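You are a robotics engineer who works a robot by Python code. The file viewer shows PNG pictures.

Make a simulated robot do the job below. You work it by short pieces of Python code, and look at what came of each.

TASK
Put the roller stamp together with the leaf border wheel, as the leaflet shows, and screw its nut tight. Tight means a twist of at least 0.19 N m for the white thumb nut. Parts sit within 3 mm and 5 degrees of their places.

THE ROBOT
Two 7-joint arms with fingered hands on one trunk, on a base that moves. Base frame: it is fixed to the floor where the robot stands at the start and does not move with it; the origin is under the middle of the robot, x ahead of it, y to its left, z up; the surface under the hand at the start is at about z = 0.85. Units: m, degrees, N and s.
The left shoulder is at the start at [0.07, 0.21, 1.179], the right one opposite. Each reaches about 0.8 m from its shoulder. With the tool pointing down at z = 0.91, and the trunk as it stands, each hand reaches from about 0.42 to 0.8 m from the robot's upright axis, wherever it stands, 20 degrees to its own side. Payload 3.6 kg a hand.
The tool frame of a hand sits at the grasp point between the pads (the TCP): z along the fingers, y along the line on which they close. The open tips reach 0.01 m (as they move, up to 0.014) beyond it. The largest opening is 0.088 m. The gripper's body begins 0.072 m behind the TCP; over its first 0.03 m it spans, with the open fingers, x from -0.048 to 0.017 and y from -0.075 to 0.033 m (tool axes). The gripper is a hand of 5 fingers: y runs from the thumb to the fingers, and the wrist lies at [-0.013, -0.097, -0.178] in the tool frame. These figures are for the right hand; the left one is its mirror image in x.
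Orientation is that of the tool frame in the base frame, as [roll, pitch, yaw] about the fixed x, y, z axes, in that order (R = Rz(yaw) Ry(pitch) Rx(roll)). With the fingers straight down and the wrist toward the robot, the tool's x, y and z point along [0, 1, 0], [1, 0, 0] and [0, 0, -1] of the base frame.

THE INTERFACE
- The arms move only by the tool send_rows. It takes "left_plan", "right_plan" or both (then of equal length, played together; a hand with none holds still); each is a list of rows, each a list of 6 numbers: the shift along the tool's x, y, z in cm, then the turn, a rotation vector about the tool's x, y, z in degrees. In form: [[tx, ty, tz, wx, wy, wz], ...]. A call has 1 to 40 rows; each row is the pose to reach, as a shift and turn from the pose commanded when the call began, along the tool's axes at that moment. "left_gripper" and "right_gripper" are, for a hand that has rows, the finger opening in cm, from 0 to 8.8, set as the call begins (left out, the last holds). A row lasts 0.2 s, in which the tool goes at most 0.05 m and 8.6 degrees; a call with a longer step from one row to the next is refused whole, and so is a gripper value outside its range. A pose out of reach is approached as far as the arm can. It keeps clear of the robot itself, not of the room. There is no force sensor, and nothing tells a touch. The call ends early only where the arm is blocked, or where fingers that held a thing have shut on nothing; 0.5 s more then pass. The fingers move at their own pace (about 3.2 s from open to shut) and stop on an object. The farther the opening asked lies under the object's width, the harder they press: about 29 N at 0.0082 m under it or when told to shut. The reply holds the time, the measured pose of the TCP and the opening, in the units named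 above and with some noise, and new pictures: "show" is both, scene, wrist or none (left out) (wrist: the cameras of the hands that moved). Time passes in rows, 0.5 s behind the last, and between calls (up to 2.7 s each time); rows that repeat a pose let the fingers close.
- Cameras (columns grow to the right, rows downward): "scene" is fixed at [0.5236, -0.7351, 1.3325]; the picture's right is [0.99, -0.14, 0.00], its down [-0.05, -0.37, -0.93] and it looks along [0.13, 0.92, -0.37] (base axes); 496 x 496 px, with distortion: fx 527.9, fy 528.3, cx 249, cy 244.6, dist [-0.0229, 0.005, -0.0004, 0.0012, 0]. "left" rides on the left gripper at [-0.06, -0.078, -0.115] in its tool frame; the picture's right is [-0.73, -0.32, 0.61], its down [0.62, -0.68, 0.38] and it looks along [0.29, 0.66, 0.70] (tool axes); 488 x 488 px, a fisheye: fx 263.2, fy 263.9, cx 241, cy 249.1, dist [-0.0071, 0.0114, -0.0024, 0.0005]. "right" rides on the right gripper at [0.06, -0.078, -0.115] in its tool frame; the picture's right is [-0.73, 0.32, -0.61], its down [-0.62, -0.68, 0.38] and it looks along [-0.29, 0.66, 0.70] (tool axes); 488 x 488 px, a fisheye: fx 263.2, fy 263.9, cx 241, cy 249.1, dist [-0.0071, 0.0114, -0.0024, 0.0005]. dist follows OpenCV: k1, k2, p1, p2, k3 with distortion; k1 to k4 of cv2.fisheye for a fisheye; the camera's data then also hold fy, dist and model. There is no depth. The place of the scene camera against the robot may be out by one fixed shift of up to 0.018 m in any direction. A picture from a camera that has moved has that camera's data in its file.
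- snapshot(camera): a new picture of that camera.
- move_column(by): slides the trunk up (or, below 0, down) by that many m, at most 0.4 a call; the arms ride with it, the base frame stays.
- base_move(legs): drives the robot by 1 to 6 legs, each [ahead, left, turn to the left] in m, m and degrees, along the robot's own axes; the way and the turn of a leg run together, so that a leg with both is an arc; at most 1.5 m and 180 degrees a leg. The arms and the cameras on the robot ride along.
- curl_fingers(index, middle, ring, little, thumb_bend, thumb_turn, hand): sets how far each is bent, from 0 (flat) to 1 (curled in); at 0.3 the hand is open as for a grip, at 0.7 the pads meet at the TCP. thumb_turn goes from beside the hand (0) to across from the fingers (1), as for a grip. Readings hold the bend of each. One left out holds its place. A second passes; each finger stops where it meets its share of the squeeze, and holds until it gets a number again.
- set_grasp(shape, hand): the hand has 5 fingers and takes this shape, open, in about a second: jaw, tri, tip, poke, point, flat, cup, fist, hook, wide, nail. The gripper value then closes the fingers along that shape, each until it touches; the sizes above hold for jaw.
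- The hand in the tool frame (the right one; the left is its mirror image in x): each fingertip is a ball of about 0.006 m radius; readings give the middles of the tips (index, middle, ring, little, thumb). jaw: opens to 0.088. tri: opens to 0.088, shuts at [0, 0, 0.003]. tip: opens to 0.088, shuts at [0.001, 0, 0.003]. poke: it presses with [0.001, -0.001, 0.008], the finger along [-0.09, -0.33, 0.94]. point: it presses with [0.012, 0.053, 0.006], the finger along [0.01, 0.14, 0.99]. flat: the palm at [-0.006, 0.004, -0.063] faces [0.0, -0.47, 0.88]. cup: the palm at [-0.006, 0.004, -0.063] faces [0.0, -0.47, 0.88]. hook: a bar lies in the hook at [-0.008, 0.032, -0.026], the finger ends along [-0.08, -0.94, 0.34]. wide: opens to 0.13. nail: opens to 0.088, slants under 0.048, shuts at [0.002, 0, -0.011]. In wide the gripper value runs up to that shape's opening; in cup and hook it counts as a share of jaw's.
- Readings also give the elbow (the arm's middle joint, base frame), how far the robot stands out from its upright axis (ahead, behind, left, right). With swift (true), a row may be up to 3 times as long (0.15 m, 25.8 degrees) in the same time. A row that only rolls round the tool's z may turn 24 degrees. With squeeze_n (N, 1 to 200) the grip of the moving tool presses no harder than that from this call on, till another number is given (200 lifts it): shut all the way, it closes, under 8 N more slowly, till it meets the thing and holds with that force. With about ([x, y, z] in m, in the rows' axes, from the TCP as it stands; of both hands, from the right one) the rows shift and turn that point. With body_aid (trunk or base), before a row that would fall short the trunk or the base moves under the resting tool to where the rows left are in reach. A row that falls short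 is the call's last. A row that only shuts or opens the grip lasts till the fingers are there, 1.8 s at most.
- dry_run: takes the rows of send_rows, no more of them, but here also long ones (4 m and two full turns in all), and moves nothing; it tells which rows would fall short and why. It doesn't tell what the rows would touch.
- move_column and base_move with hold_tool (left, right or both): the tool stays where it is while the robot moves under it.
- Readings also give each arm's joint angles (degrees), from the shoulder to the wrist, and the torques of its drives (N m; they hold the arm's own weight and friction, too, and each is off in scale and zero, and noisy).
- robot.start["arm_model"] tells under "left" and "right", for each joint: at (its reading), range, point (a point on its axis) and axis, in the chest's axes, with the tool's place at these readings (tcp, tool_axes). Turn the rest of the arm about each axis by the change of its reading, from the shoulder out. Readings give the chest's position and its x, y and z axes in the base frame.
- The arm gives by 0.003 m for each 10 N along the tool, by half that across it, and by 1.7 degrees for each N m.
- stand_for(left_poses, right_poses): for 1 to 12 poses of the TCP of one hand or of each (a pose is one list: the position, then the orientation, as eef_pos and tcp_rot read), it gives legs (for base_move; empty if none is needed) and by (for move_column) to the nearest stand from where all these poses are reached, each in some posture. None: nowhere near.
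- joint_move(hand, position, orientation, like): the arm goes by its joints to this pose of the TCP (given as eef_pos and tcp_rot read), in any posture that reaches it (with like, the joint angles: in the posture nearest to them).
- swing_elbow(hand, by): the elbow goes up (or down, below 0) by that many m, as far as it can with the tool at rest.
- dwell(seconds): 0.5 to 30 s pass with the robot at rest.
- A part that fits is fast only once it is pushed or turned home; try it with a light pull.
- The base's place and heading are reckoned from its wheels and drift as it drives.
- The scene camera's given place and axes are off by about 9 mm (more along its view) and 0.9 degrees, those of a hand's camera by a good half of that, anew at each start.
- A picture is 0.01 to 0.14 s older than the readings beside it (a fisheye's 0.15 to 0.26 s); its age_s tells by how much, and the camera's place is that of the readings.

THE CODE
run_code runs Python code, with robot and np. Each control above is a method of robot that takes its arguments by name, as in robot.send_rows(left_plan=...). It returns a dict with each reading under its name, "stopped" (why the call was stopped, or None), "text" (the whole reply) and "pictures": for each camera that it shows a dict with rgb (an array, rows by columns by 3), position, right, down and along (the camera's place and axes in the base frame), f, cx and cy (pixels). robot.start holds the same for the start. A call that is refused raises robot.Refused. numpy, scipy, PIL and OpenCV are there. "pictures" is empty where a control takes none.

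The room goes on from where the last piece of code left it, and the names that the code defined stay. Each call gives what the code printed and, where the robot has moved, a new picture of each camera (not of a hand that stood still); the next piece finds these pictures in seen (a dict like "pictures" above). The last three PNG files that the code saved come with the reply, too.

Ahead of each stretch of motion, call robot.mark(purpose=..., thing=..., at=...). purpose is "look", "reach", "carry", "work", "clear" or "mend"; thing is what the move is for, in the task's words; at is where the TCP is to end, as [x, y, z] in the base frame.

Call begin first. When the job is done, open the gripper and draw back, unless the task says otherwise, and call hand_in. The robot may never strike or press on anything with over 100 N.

Request:
begin()

```text
The code runs in /workdir/runs/start0.
time: 0.0
left_eef_pos: [0.4671, 0.3499, 1.1154]
left_tcp_rot: [-180.0, 0.0, 89.9]
left_width: 0.0878
left_shape: jaw
left_bend: [0.3, 0.3, 0.3, 0.3, 0.3, 0.97]
left_fingertips: [[-0.0054, 0.0492, 0.002], [0.0091, 0.0498, 0.0032], [0.023, 0.0498, 0.0003], [0.0359, 0.0486, -0.0166], [0.0, -0.05, 0.0015]]
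left_joint angles: [86.4, 81.9, -63.2, 119.2, 78.6, -80.8, 36.9]
left_joint torques: [7.54, 0.0, 5.48, -0.8, -0.4, 0.47, -0.01]
left_elbow: [0.1407, 0.51, 1.1873]
right_eef_pos: [0.5554, -0.1256, 1.1187]
right_tcp_rot: [-180.0, 0.0, 90.0]
right_width: 0.0877
right_shape: jaw
right_bend: [0.3, 0.3, 0.3, 0.3, 0.3, 0.97]
right_fingertips: [[0.0058, 0.0487, 0.0018], [-0.0086, 0.05, 0.0031], [-0.0229, 0.0501, 0.0006], [-0.0358, 0.0475, -0.0155], [-0.0002, -0.0498, 0.0008]]
right_joint angles: [108.0, 40.8, -91.1, 105.4, 72.3, -80.9, 66.2]
right_joint torques: [12.55, -1.62, 5.19, -1.11, -0.46, 0.21, -0.17]
right_elbow: [0.3075, -0.3881, 1.2592]
trunk travel left (down, up): [-0.715, 0.225]
robot x, y, heading: [0.0001, -0.0029, -0.1]
stands out: [0.619, 0.267, 0.579, 0.451]
chest position: [0.0043, 0.0003, 1.1788]
chest axes: [[1.0, 0.0, -0.0025], [0.0, 1.0, -0.0008], [0.0025, 0.0008, 1.0]]
at 0 s; pictures: scene, right, left
```

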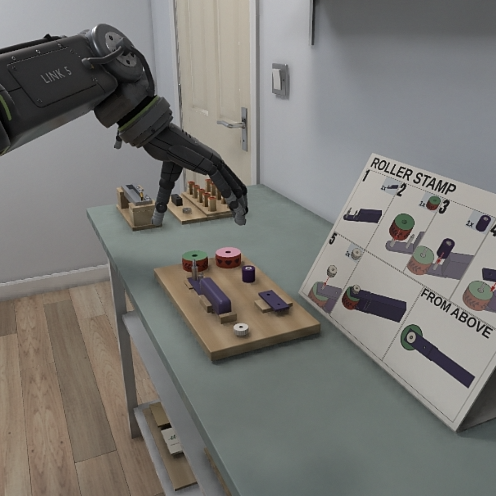

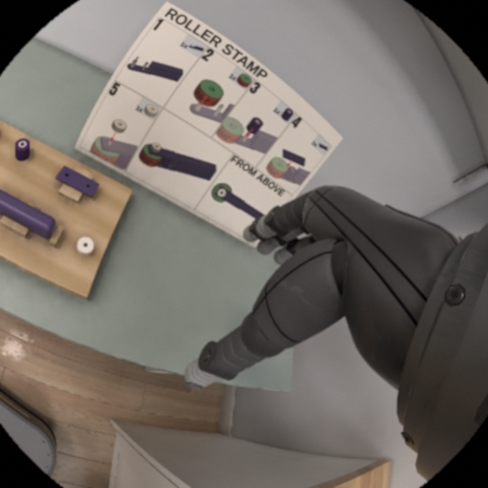

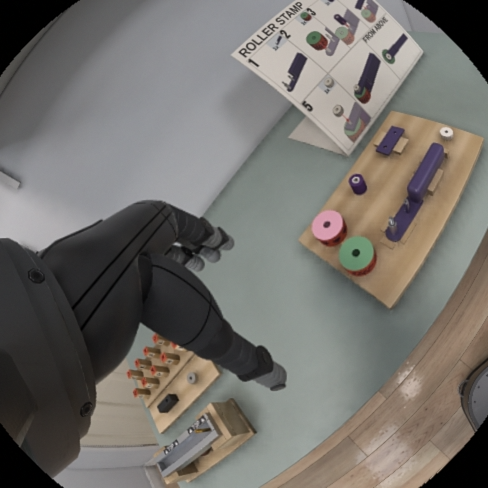

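```python
from PIL import Image
import cv2, json
print(robot.start.keys())
P=robot.start['pictures']
for k,v in P.items():
    print(k,{a:b for a,b in v.items() if a!='rgb'})
def crop(img,box,s,name):
    im=Image.fromarray(np.asarray(img).astype(np.uint8)).crop(box)
    im=im.resize((int(im.width*s),int(im.height*s)),Image.LANCZOS); im.save(name)
crop(P['scene']['rgb'],(290,140,496,440),4.5,'a.png')
crop(P['right']['rgb'],(70,0,350,250),4.5,'b.png')
crop(P['scene']['rgb'],(140,230,330,370),6,'c.png')
print(robot.start['arm_model'])
```

```text
dict_keys(['stopped', 'text', 'time', 'left_eef_pos', 'left_tcp_rot', 'left_width', 'left_shape', 'left_bend', 'left_fingertips', 'left_joint angles', 'left_joint torques', 'left_elbow', 'right_eef_pos', 'right_tcp_rot', 'right_width', 'right_shape', 'right_bend', 'right_fingertips', 'right_joint angles', 'right_joint torques', 'right_elbow', 'trunk travel left (down, up)', 'robot x, y, heading', 'stands out', 'chest position', 'chest axes', 'pictures', 'arm_model'])
scene {'position': array([ 0.5236, -0.7351,  1.3325]), 'right': array([ 0.9895, -0.1447,  0.    ]), 'down': array([-0.054 , -0.3694, -0.9277]), 'along': array([ 0.1342,  0.9179, -0.3734]), 'f': 527.9, 'cx': 249.0, 'cy': 244.6, 'fy': 528.3, 'dist': array([-0.0229,  0.005 , -0.0004,  0.0012,  0.    ]), 'model': 'radial', 'age_s': 0.043}
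right {'position': array([ 0.4756, -0.0653,  1.2349]), 'right': array([ 0.3217, -0.7269,  0.6067]), 'down': array([-0.6834, -0.6217, -0.3826]), 'along': array([ 0.6553, -0.2915, -0.6968]), 'f': 263.2, 'cx': 241.0, 'cy': 249.1, 'fy': 263.9, 'dist': array([-0.0071,  0.0114, -0.0024,  0.0005]), 'model': 'fisheye', 'age_s': 0.222}
left {'position': array([0.3894, 0.29  , 1.2302]), 'right': array([-0.3214, -0.7272, -0.6065]), 'down': array([-0.6819,  0.6222, -0.3846]), 'along': array([ 0.657 ,  0.29  , -0.6958]), 'f': 263.2, 'cx': 241.0, 'cy': 249.1, 'fy': 263.9, 'dist': array([-0.0071,  0.0114, -0.0024,  0.0005]), 'model': 'fisheye', 'age_s': 0.233}
{'left': {'at': [86.38, 81.93, -63.18, 119.19, 78.64, -80.8, 36.88], 'range': [[-66.0, 170.0], [-23.0, 147.0], [-147.0, 147.0], [2.0, 144.0], [-164.0, 164.0], [-81.0, 81.0], [-172.0, 172.0]], 'point': [[0.067, 0.1414, 0.0004], [0.067, 0.2094, 0.0005], [0.0799, 0.3005, -0.0002], [0.1365, 0.5094, 0.0097], [0.2205, 0.4776, 0.0477], [0.3642, 0.3603, 0.1171], [0.3975, 0.3603, 0.0733]], 'axis': [[0.0, -1.0, -0.0008], [0.0606, -0.0008, 0.9982], [-0.1401, -0.9901, 0.0077], [0.3918, -0.0626, -0.9179], [-0.7255, 0.5926, -0.3501], [-0.4776, -0.7997, -0.3639], [-0.6052, -0.0008, 0.7961]], 'slides': [False, False, False, False, False, False, False], 'tcp': [0.4618, 0.3478, -0.0604], 'tool_axes': [[-0.0002, 1.0, 0.0009], [1.0, 0.0002, 0.0042], [0.0042, 0.0009, -1.0]]}, 'right': {'at': [108.05, 40.85, -91.14, 105.41, 72.33, -80.94, 66.15], 'range': [[-66.0, 170.0], [-23.0, 147.0], [-147.0, 147.0], [2.0, 144.0], [-164.0, 164.0], [-81.0, 81.0], [-172.0, 172.0]], 'point': [[0.067, -0.1433, 0.0002], [0.067, -0.2112, 0.0002], [0.1331, -0.2714, 0.0218], [0.3057, -0.3899, 0.0779], [0.3693, -0.3183, 0.0968], [0.4513, -0.1395, 0.1198], [0.4846, -0.1395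, 0.076]], 'axis': [[0.0, -1.0, -0.0008], [0.3122, 0.0007, -0.95], [0.7186, -0.6543, 0.2357], [-0.2998, 0.0143, 0.9539], [0.4139, 0.9028, 0.1165], [0.728, -0.4051, 0.5531], [0.6049, -0.0001, -0.7963]], 'slides': [False, False, False, False, False, False, False], 'tcp': [0.5489, -0.1269, -0.0576], 'tool_axes': [[0.0008, 1.0, 0.0004], [1.0, -0.0008, 0.0039], [0.0039, 0.0004, -1.0]]}}
at 0 s; pictures: a.png, b.png, c.png
```

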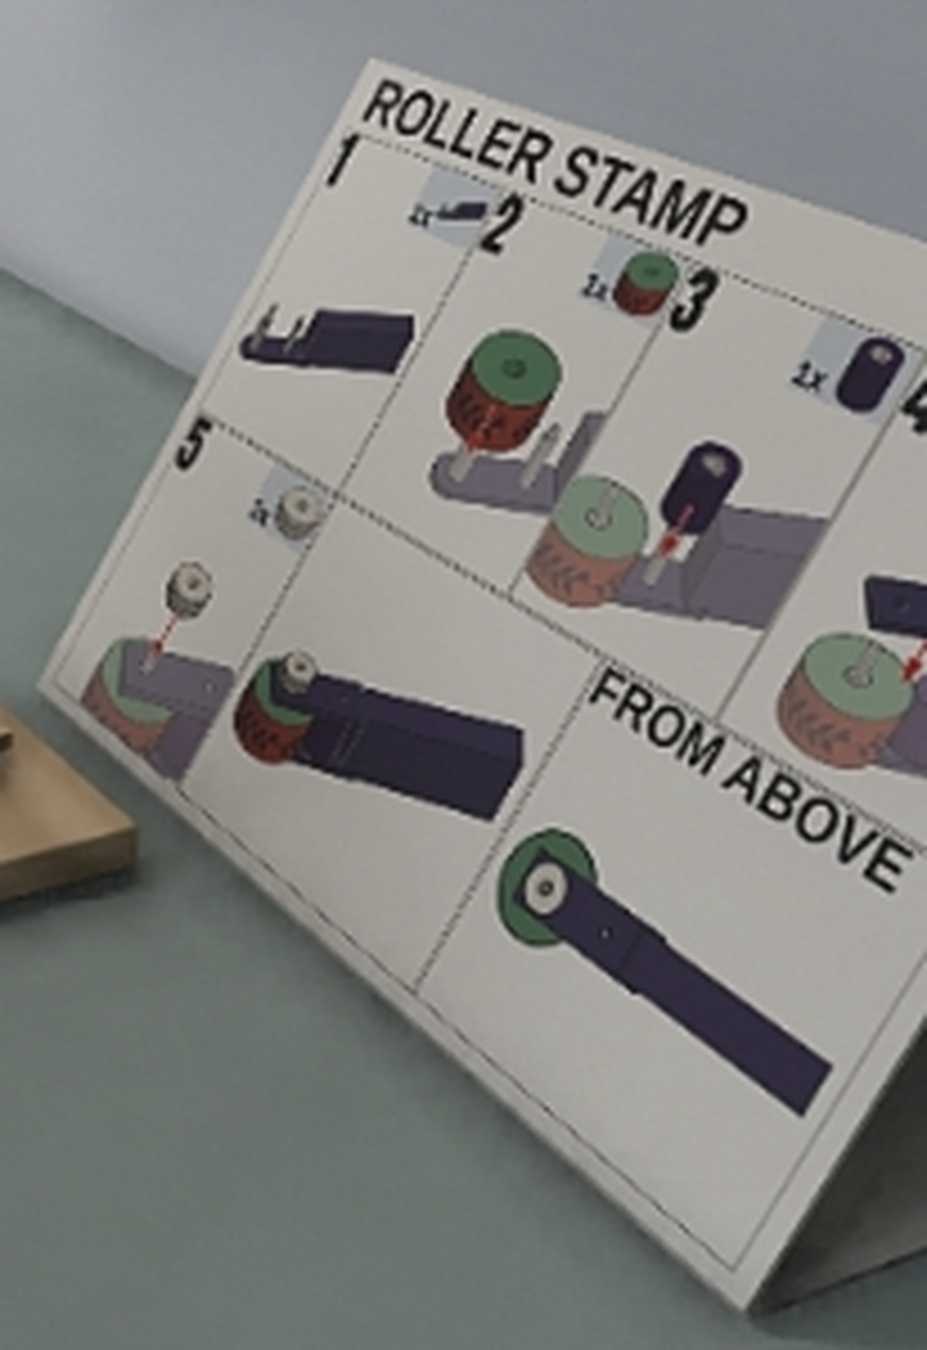

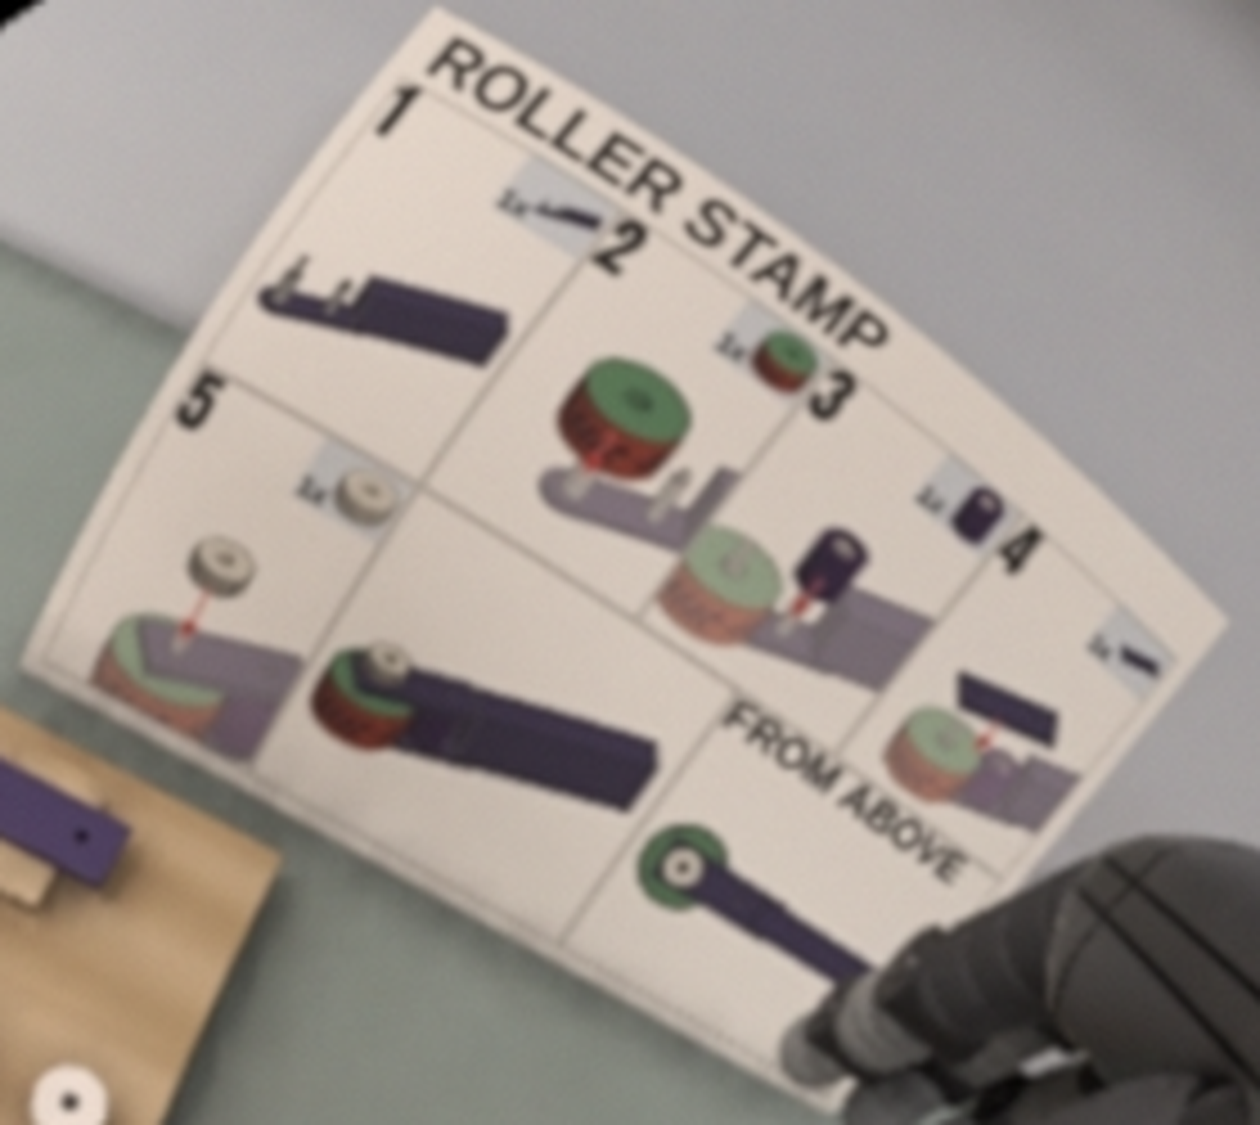

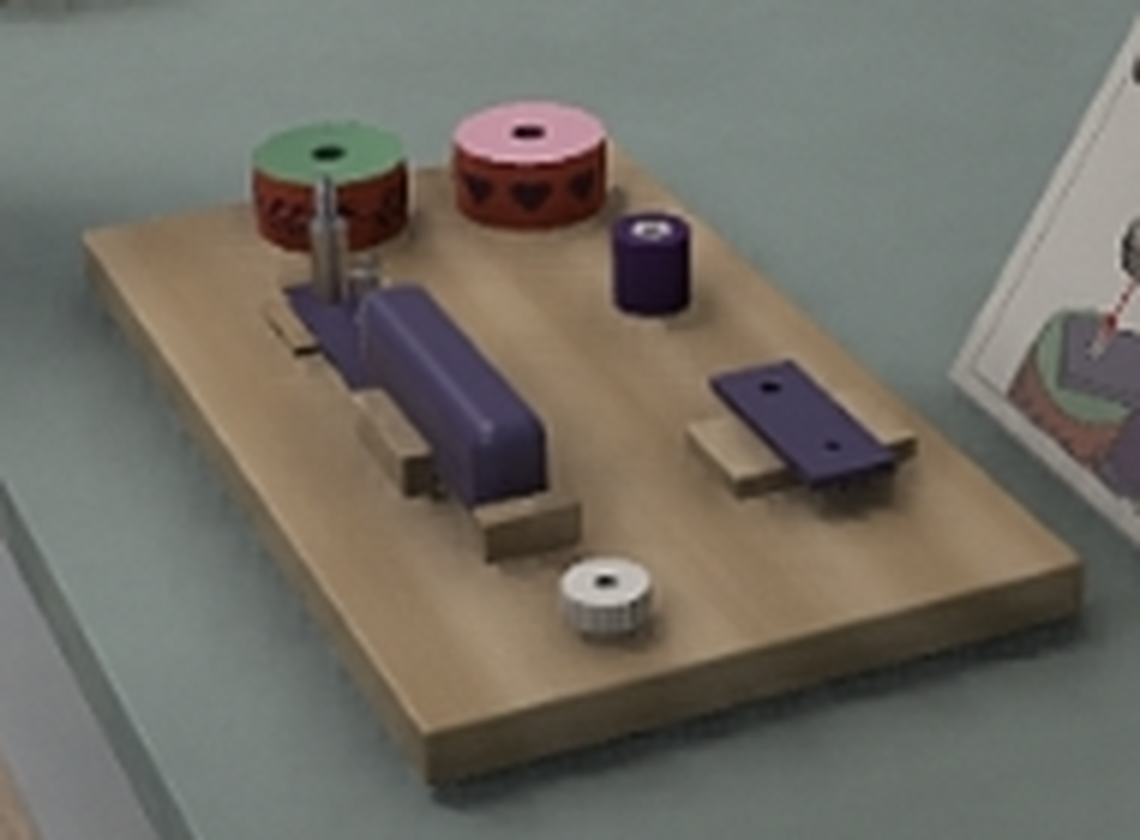

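```python
from scipy.spatial.transform import Rotation as Rot
from scipy.optimize import least_squares
def snap(cam,n=6):
    ims=[];ds=[]
    for i in range(n):
        r=robot.snapshot(camera=cam)
        p=r['pictures'][cam]; ims.append(p['rgb'].astype(float)); ds.append(p)
    d=dict(ds[-1]); d['rgb']=np.mean(ims,0)
    for k in ['position','right','down','along']:
        d[k]=np.mean([x[k] for x in ds],0)
    d['r']=r
    return d
S0=snap('scene',8);L0=snap('left',8);R0=snap('right',8)
print(S0['r']['text'])
def crop(img,box,s,name,grid=0,gamma=1.0):
    a=np.clip(np.asarray(img).astype(float),0,255)
    a=(255*(a/255)**gamma).astype(np.float32)
    x0,y0,x1,y1=box
    M=np.array([[s,0,-(x0)*s+(s-1)/2],[0,s,-(y0)*s+(s-1)/2]])
    o=cv2.warpAffine(a,M,(int((x1-x0)*s),int((y1-y0)*s)),flags=cv2.INTER_CUBIC)
    o=np.clip(o,0,255).astype(np.uint8).copy()
    if grid:
        for x in range((x0//grid+1)*grid,x1,grid):
            X=int((x-x0)*s+(s-1)/2); cv2.line(o,(X,0),(X,12),(255,255,0),1); cv2.putText(o,str(x),(X-12,24),0,0.4,(255,255,0),1)
            for y in range((y0//grid+1)*grid,y1,grid):
                Y=int((y-y0)*s+(s-1)/2); cv2.circle(o,(X,Y),1,(0,255,255),-1)
        for y in range((y0//grid+1)*grid,y1,grid):
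            Y=int((y-y0)*s+(s-1)/2); cv2.line(o,(0,Y),(12,Y),(255,255,0),1); cv2.putText(o,str(y),(14,Y+4),0,0.4,(255,255,0),1)
    if name: Image.fromarray(o).save(name)
    return o
crop(S0['rgb'],(170,235,300,345),9,'a.png',10,0.8)
crop(L0['rgb'],(295,100,488,315),6,'b.png',10,0.8)
crop(R0['rgb'],(0,110,140,305),6,'c.png',10,0.8)
```

```text
taken
at 0 s; pictures: a.png, b.png, c.png
```

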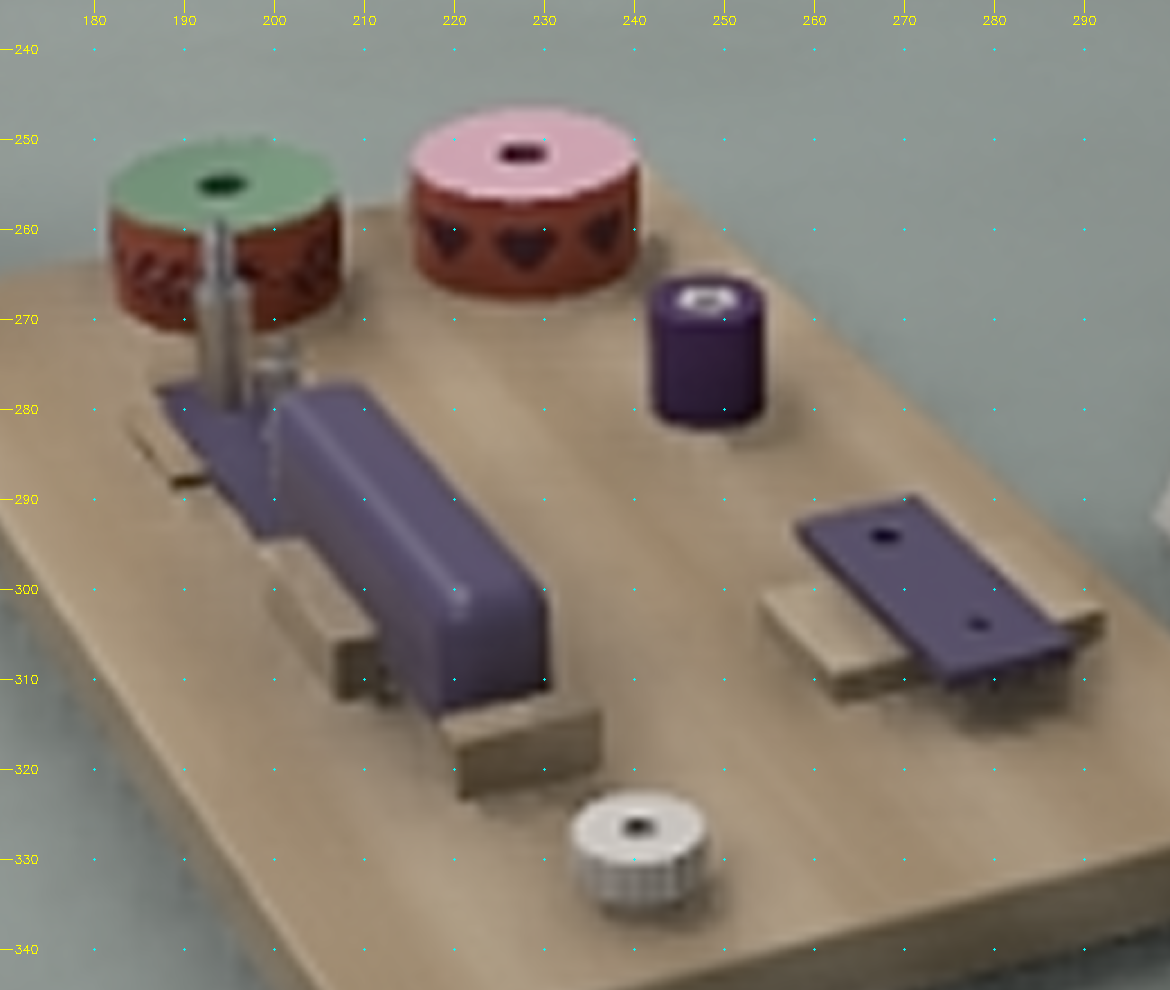

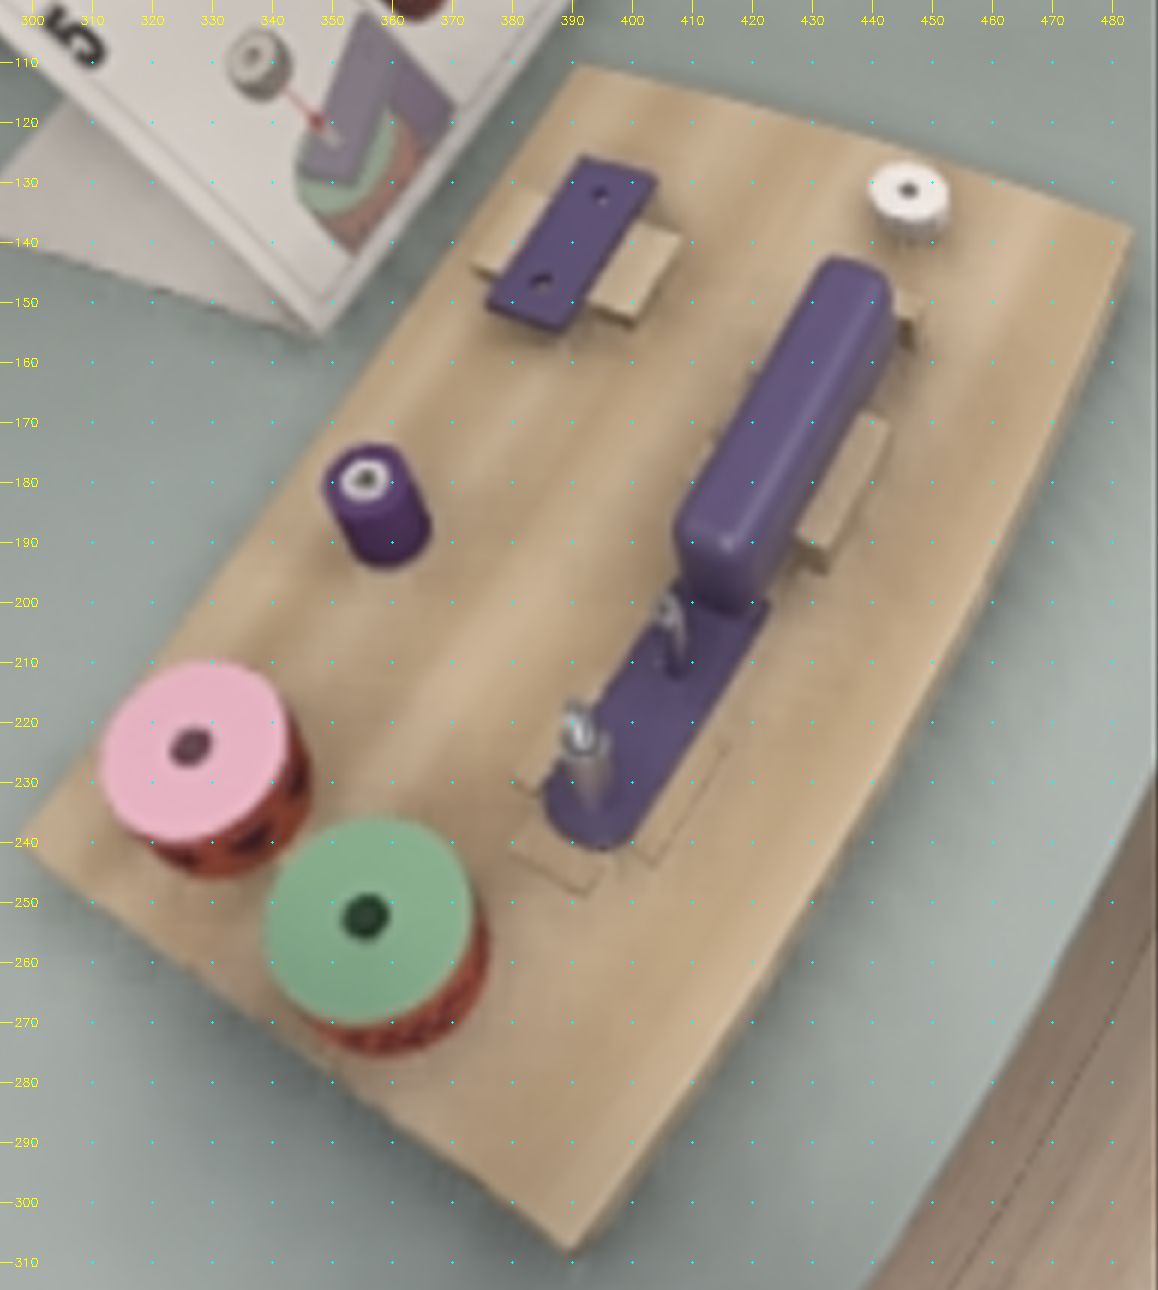

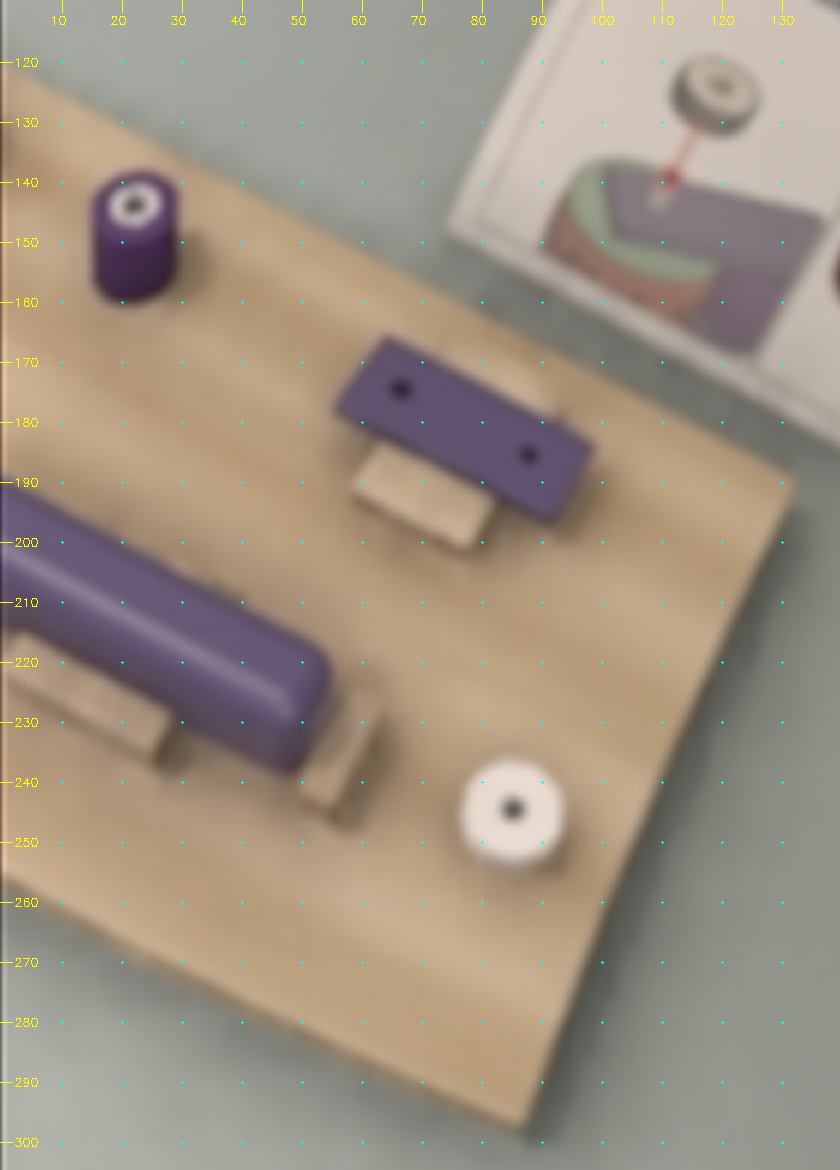

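```python
def camR(c):
    M=np.array([c['right'],c['down'],c['along']]).T
    u,s,vt=np.linalg.svd(M); return u@vt
def projc(c,Xc):
    Xc=np.atleast_2d(Xc); d=c['dist']
    if c['model']=='fisheye':
        r=np.hypot(Xc[:,0],Xc[:,1])+1e-12; th=np.arctan2(r,Xc[:,2])
        td=th*(1+d[0]*th**2+d[1]*th**4+d[2]*th**6+d[3]*th**8)
        x=td*Xc[:,0]/r;y=td*Xc[:,1]/r
    else:
        a=Xc[:,0]/Xc[:,2];b=Xc[:,1]/Xc[:,2];r2=a*a+b*b
        k=1+d[0]*r2+d[1]*r2**2+d[4]*r2**3
        x=a*k+2*d[2]*a*b+d[3]*(r2+2*a*a);y=b*k+d[2]*(r2+2*b*b)+2*d[3]*a*b
    return np.stack([c['f']*x+c['cx'],c['fy']*y+c['cy']],1)
CAL={'scene':np.zeros(6),'left':np.zeros(6),'right':np.zeros(6)}
def pose(c,cal=None):
    e=(cal or CAL)[c['name']]
    R=camR(c); return R@Rot.from_rotvec(e[3:6]).as_matrix(), c['position']+R@e[:3]
def proj(c,X,cal=None):
    R,t=pose(c,cal); return projc(c,(np.atleast_2d(X)-t)@R)
def ray(c,uv):
    K=np.array([[c['f'],0,c['cx']],[0,c['fy'],c['cy']],[0,0,1]])
    p=np.array(uv,float).reshape(-1,1,2)
    if c['model']=='fisheye': n=cv2.fisheye.undistortPoints(p,K,np.array(c['dist']))
    else: n=cv2.undistortPoints(p,K,np.array(c['dist']))
    n=n.reshape(-1,2); v=np.c_[n,np.ones(len(n))]; v/=np.linalg.norm(v,axis=1)[:,None]
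    R,t=pose(c); return t,(v@R.T).squeeze()
def onz(c,uv,z):
    t,v=ray(c,uv); v=np.atleast_2d(v); return (t+v*((z-t[2])/v[:,2])[:,None]).squeeze()
def tri(obs):
    A=np.zeros((3,3));b=np.zeros(3)
    for c,uv in obs:
        t,v=ray(c,uv);M=np.eye(3)-np.outer(v,v);A+=M;b+=M@t
    return np.linalg.solve(A,b)
S0['name']='scene';L0['name']='left';R0['name']='right'
_snap=snap
def snap(cam,n=6):
    d=_snap(cam,n); d['name']=cam; return d
def px(X,Y,x0,y0,s): return (x0+(X-(s-1)/2)/s,y0+(Y-(s-1)/2)/s)
s=lambda X,Y:(S0,px(X,Y,170,235,9)); l=lambda X,Y:(L0,px(X,Y,295,100,6)); r=lambda X,Y:(R0,px(X,Y,0,110,6))
OBS={'green':[s(222,185),l(366,917)],'pink':[s(522,153),l(191,747)],'ink':[s(707,300),l(366,480),r(135,205)],
'A':[s(885,536),l(542,280),r(401,389)],'B':[s(979,624),l(600,194),r(529,455)],'nut':[s(638,826),l(908,190),r(513,809)],
'axle':[s(220,220),l(574,714)],'pin':[s(281,340),l(668,598)],
'p1':[s(796,523),l(486,303),r(333,407)],'p2':[s(915,494),l(486,303),r(386,335)],}
OBS['p1']=[s(796,523),l(561,325),r(333,407)]
OBS['p3']=[s(1078,643),l(583,154),r(596,446)]
OBS['p4']=[s(948,673),l(657,174),r(553,523)]
np.set_printoptions(precision=4,suppress=True,linewidth=150)
for k,o in OBS.items():
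    X=tri(o); print(k,X,[ (proj(c,X)[0]-uv).round(1) for c,uv in o])
crop(S0['rgb'],(140,140,496,440),3.5,'a.png',20,0.8)
crop(L0['rgb'],(220,0,488,180),4.5,'b.png',10,0.8)
crop(R0['rgb'],(60,0,350,260),4.5,'c.png',10,0.8)
```

```text
green [0.556  0.2768 0.9036] [array([-0.4,  0.3]), array([-0.5, -0.5])]
pink [0.6253 0.2839 0.9035] [array([-0.8,  0.7]), array([-1.1, -1. ])]
ink [0.6587 0.1979 0.8996] [array([0.2, 2. ]), array([-0.6, -2.4]), array([-2.5, -0.7])]
A [0.6825 0.1088 0.8855] [array([0.4, 2.2]), array([-0.2, -2.4]), array([-2.8, -1.2])]
B [0.6942 0.0705 0.8845] [array([0.3, 2.5]), array([-0.2, -2.7]), array([-3. , -1.2])]
nut [0.6196 0.0079 0.8829] [array([0.9, 2.3]), array([ 0.9, -2.2]), array([-3.3, -2. ])]
axle [0.5524 0.2133 0.9219] [array([-0.8,  0.5]), array([-1. , -0.9])]
pin [0.5634 0.1743 0.9109] [array([-0.5,  0.3]), array([-0.6, -0.5])]
p1 [0.6656 0.1176 0.8851] [array([0.3, 2.3]), array([-0. , -2.3]), array([-2.7, -1.4])]
p2 [0.6914 0.1255 0.8852] [array([0.2, 2.6]), array([-0.5, -2.8]), array([-3. , -1.2])]
p3 [0.7112 0.0603 0.8841] [array([0. , 2.7]), array([-0.2, -2.6]), array([-2.8, -1.5])]
p4 [0.6848 0.0525 0.8841] [array([0.5, 2.6]), array([ 0.3, -2.5]), array([-3.1, -1.8])]
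at 0 s; pictures: a.png, b.png, c.png
```

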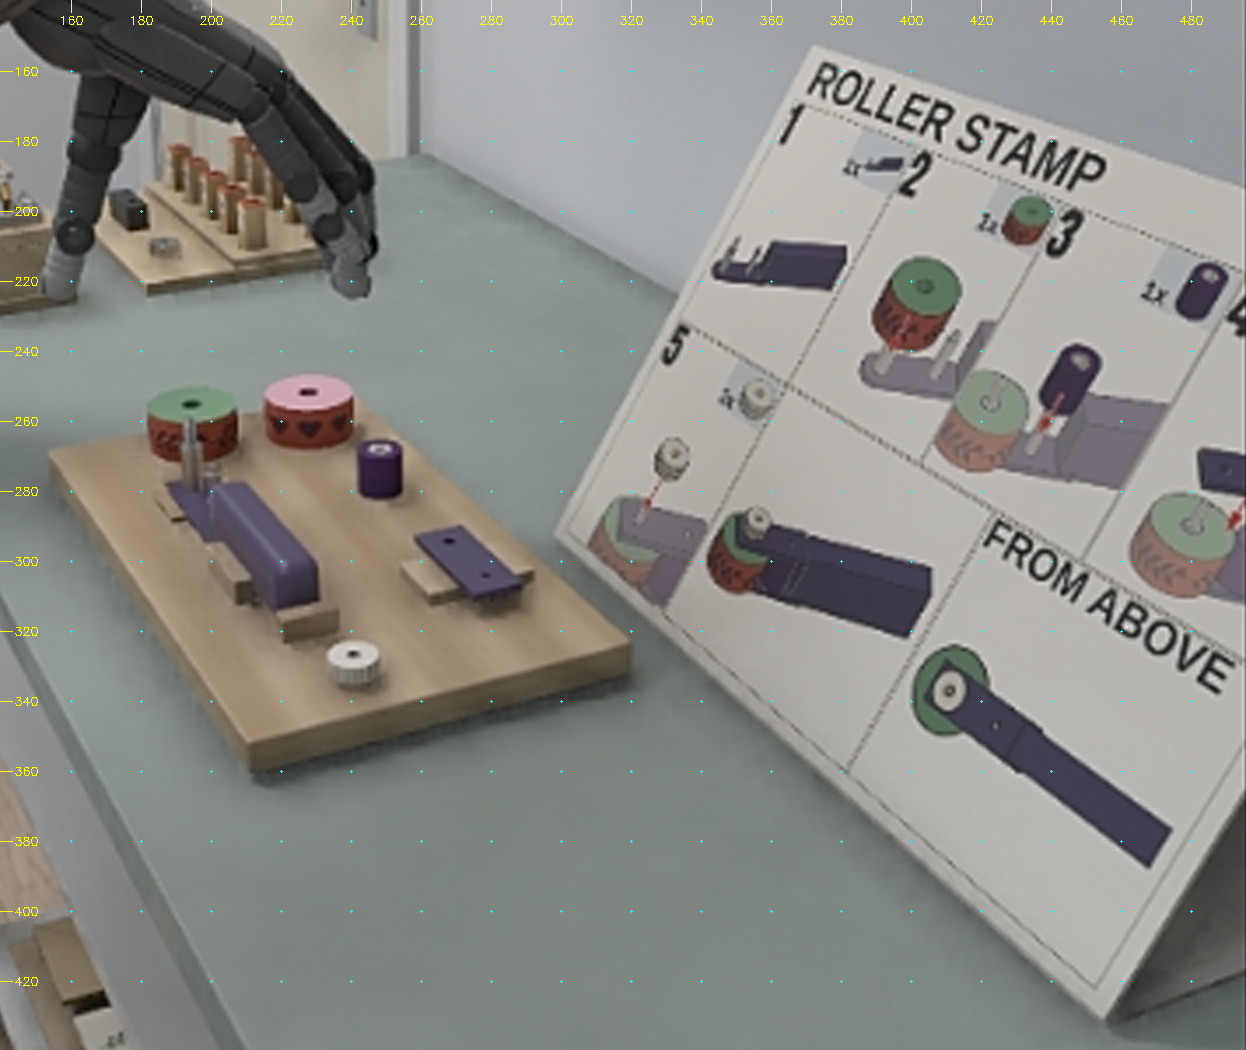

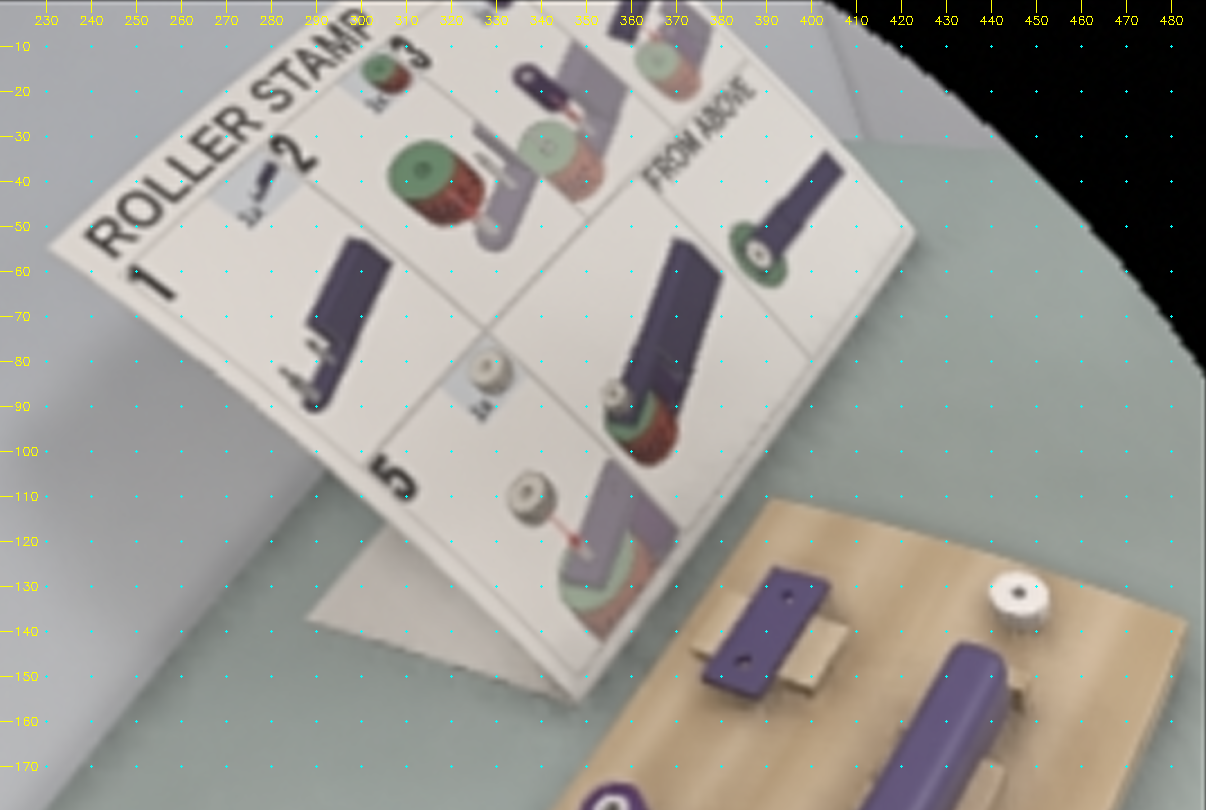

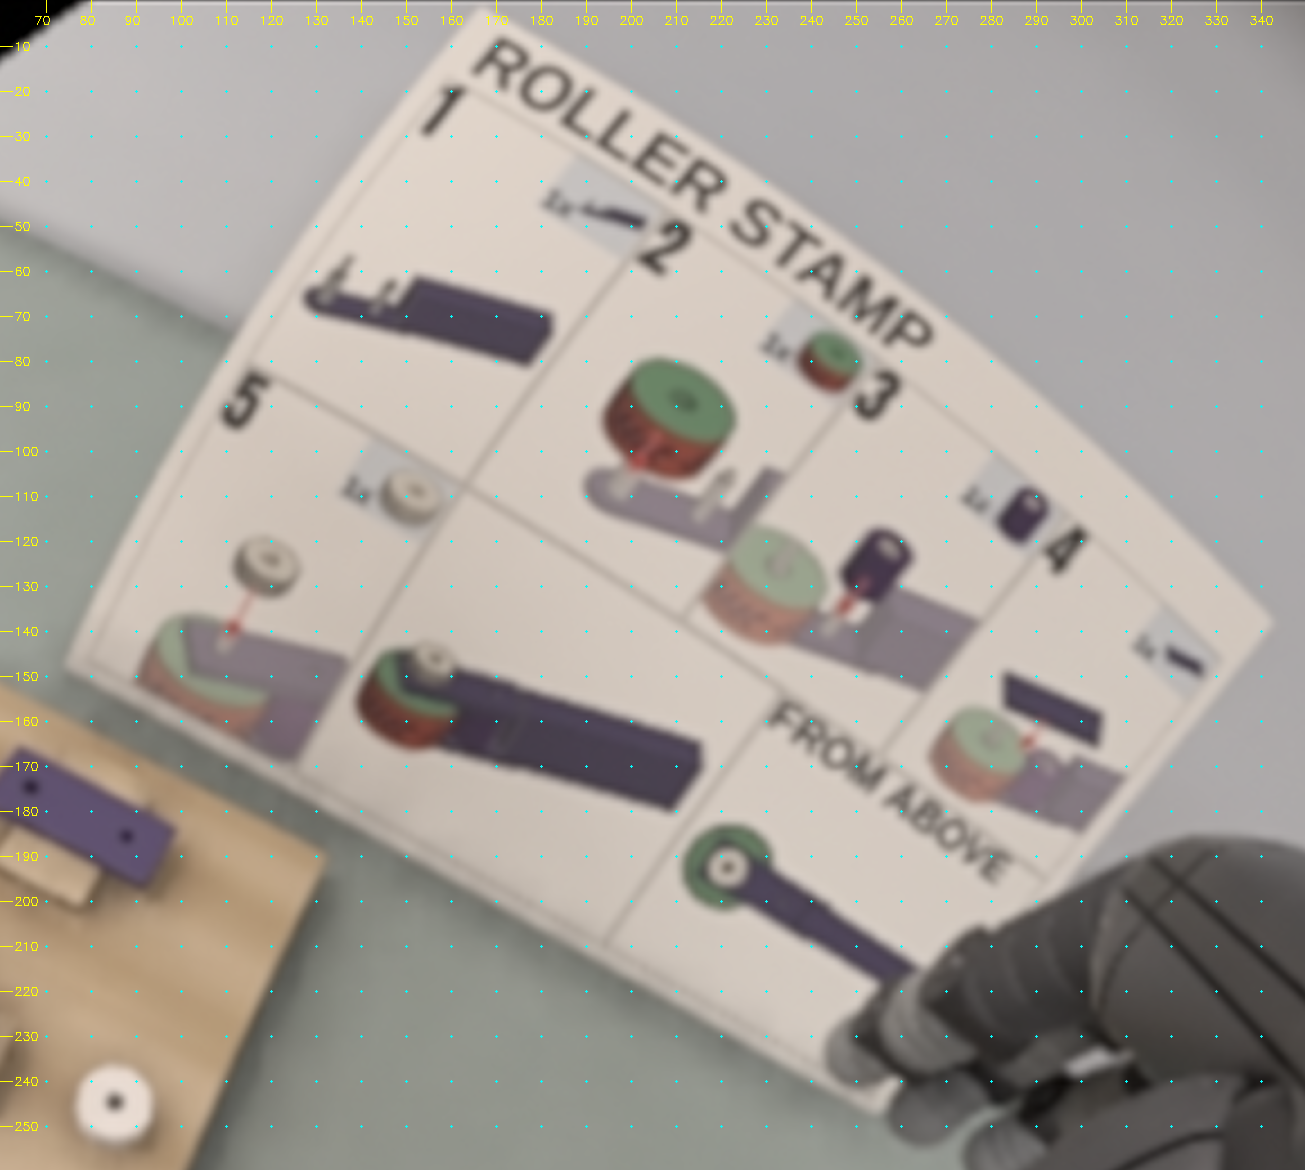

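```python
def Rof(r,h): return Rot.from_euler('xyz',r[h+'_tcp_rot'],degrees=True).as_matrix()
def tips(r,h): return np.array(r[h+'_eef_pos'])+np.array(r[h+'_fingertips'])@Rof(r,h).T
def sphere_outline(c,X,rad):
    R,t=pose(c); v=X-t; v/=np.linalg.norm(v); a=np.cross(v,[0.3,0.2,0.9]);a/=np.linalg.norm(a);b=np.cross(v,a)
    th=np.linspace(0,2*np.pi,40); return X+rad*(np.outer(np.cos(th),a)+np.outer(np.sin(th),b))
def circ(X,rad,R=np.eye(3)):
    th=np.linspace(0,2*np.pi,60); return np.array(X)+rad*(np.outer(np.cos(th),R[:,0])+np.outer(np.sin(th),R[:,1]))
def view(c,box,s,name=None,curves=[],pts=[],grid=10,gamma=0.8):
    o=crop(c['rgb'],box,s,None,grid,gamma)
    f=lambda X:((proj(c,X)-np.array(box[:2]))*s+(s-1)/2)
    for cv in curves:
        cv2.polylines(o,[np.round(f(cv)*16).astype(np.int32)],False,(255,0,0),1,cv2.LINE_AA,4)
    for p in pts:
        q=f(p)[0]; cv2.drawMarker(o,(int(round(q[0])),int(round(q[1]))),(255,0,0),cv2.MARKER_CROSS,9,1)
    if name: Image.fromarray(o).save(name)
    return o
st=robot.start
view(L0,(150,200,310,400),6,'a.png',[sphere_outline(L0,x,0.006) for x in tips(st,'left')])
view(R0,(170,200,330,400),6,'b.png',[sphere_outline(R0,x,0.006) for x in tips(st,'right')])
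view(S0,(140,160,260,240),9,'c.png',[sphere_outline(S0,x,0.006) for x in tips(st,'right')]);
print(S0['r'].keys())
print(L0['position'],R0['position'])
```

```text
dict_keys(['stopped', 'text', 'taken', 'pictures'])
[0.3894 0.29   1.2302] [ 0.4756 -0.0653  1.2349]
at 0 s; pictures: a.png, b.png, c.png
```

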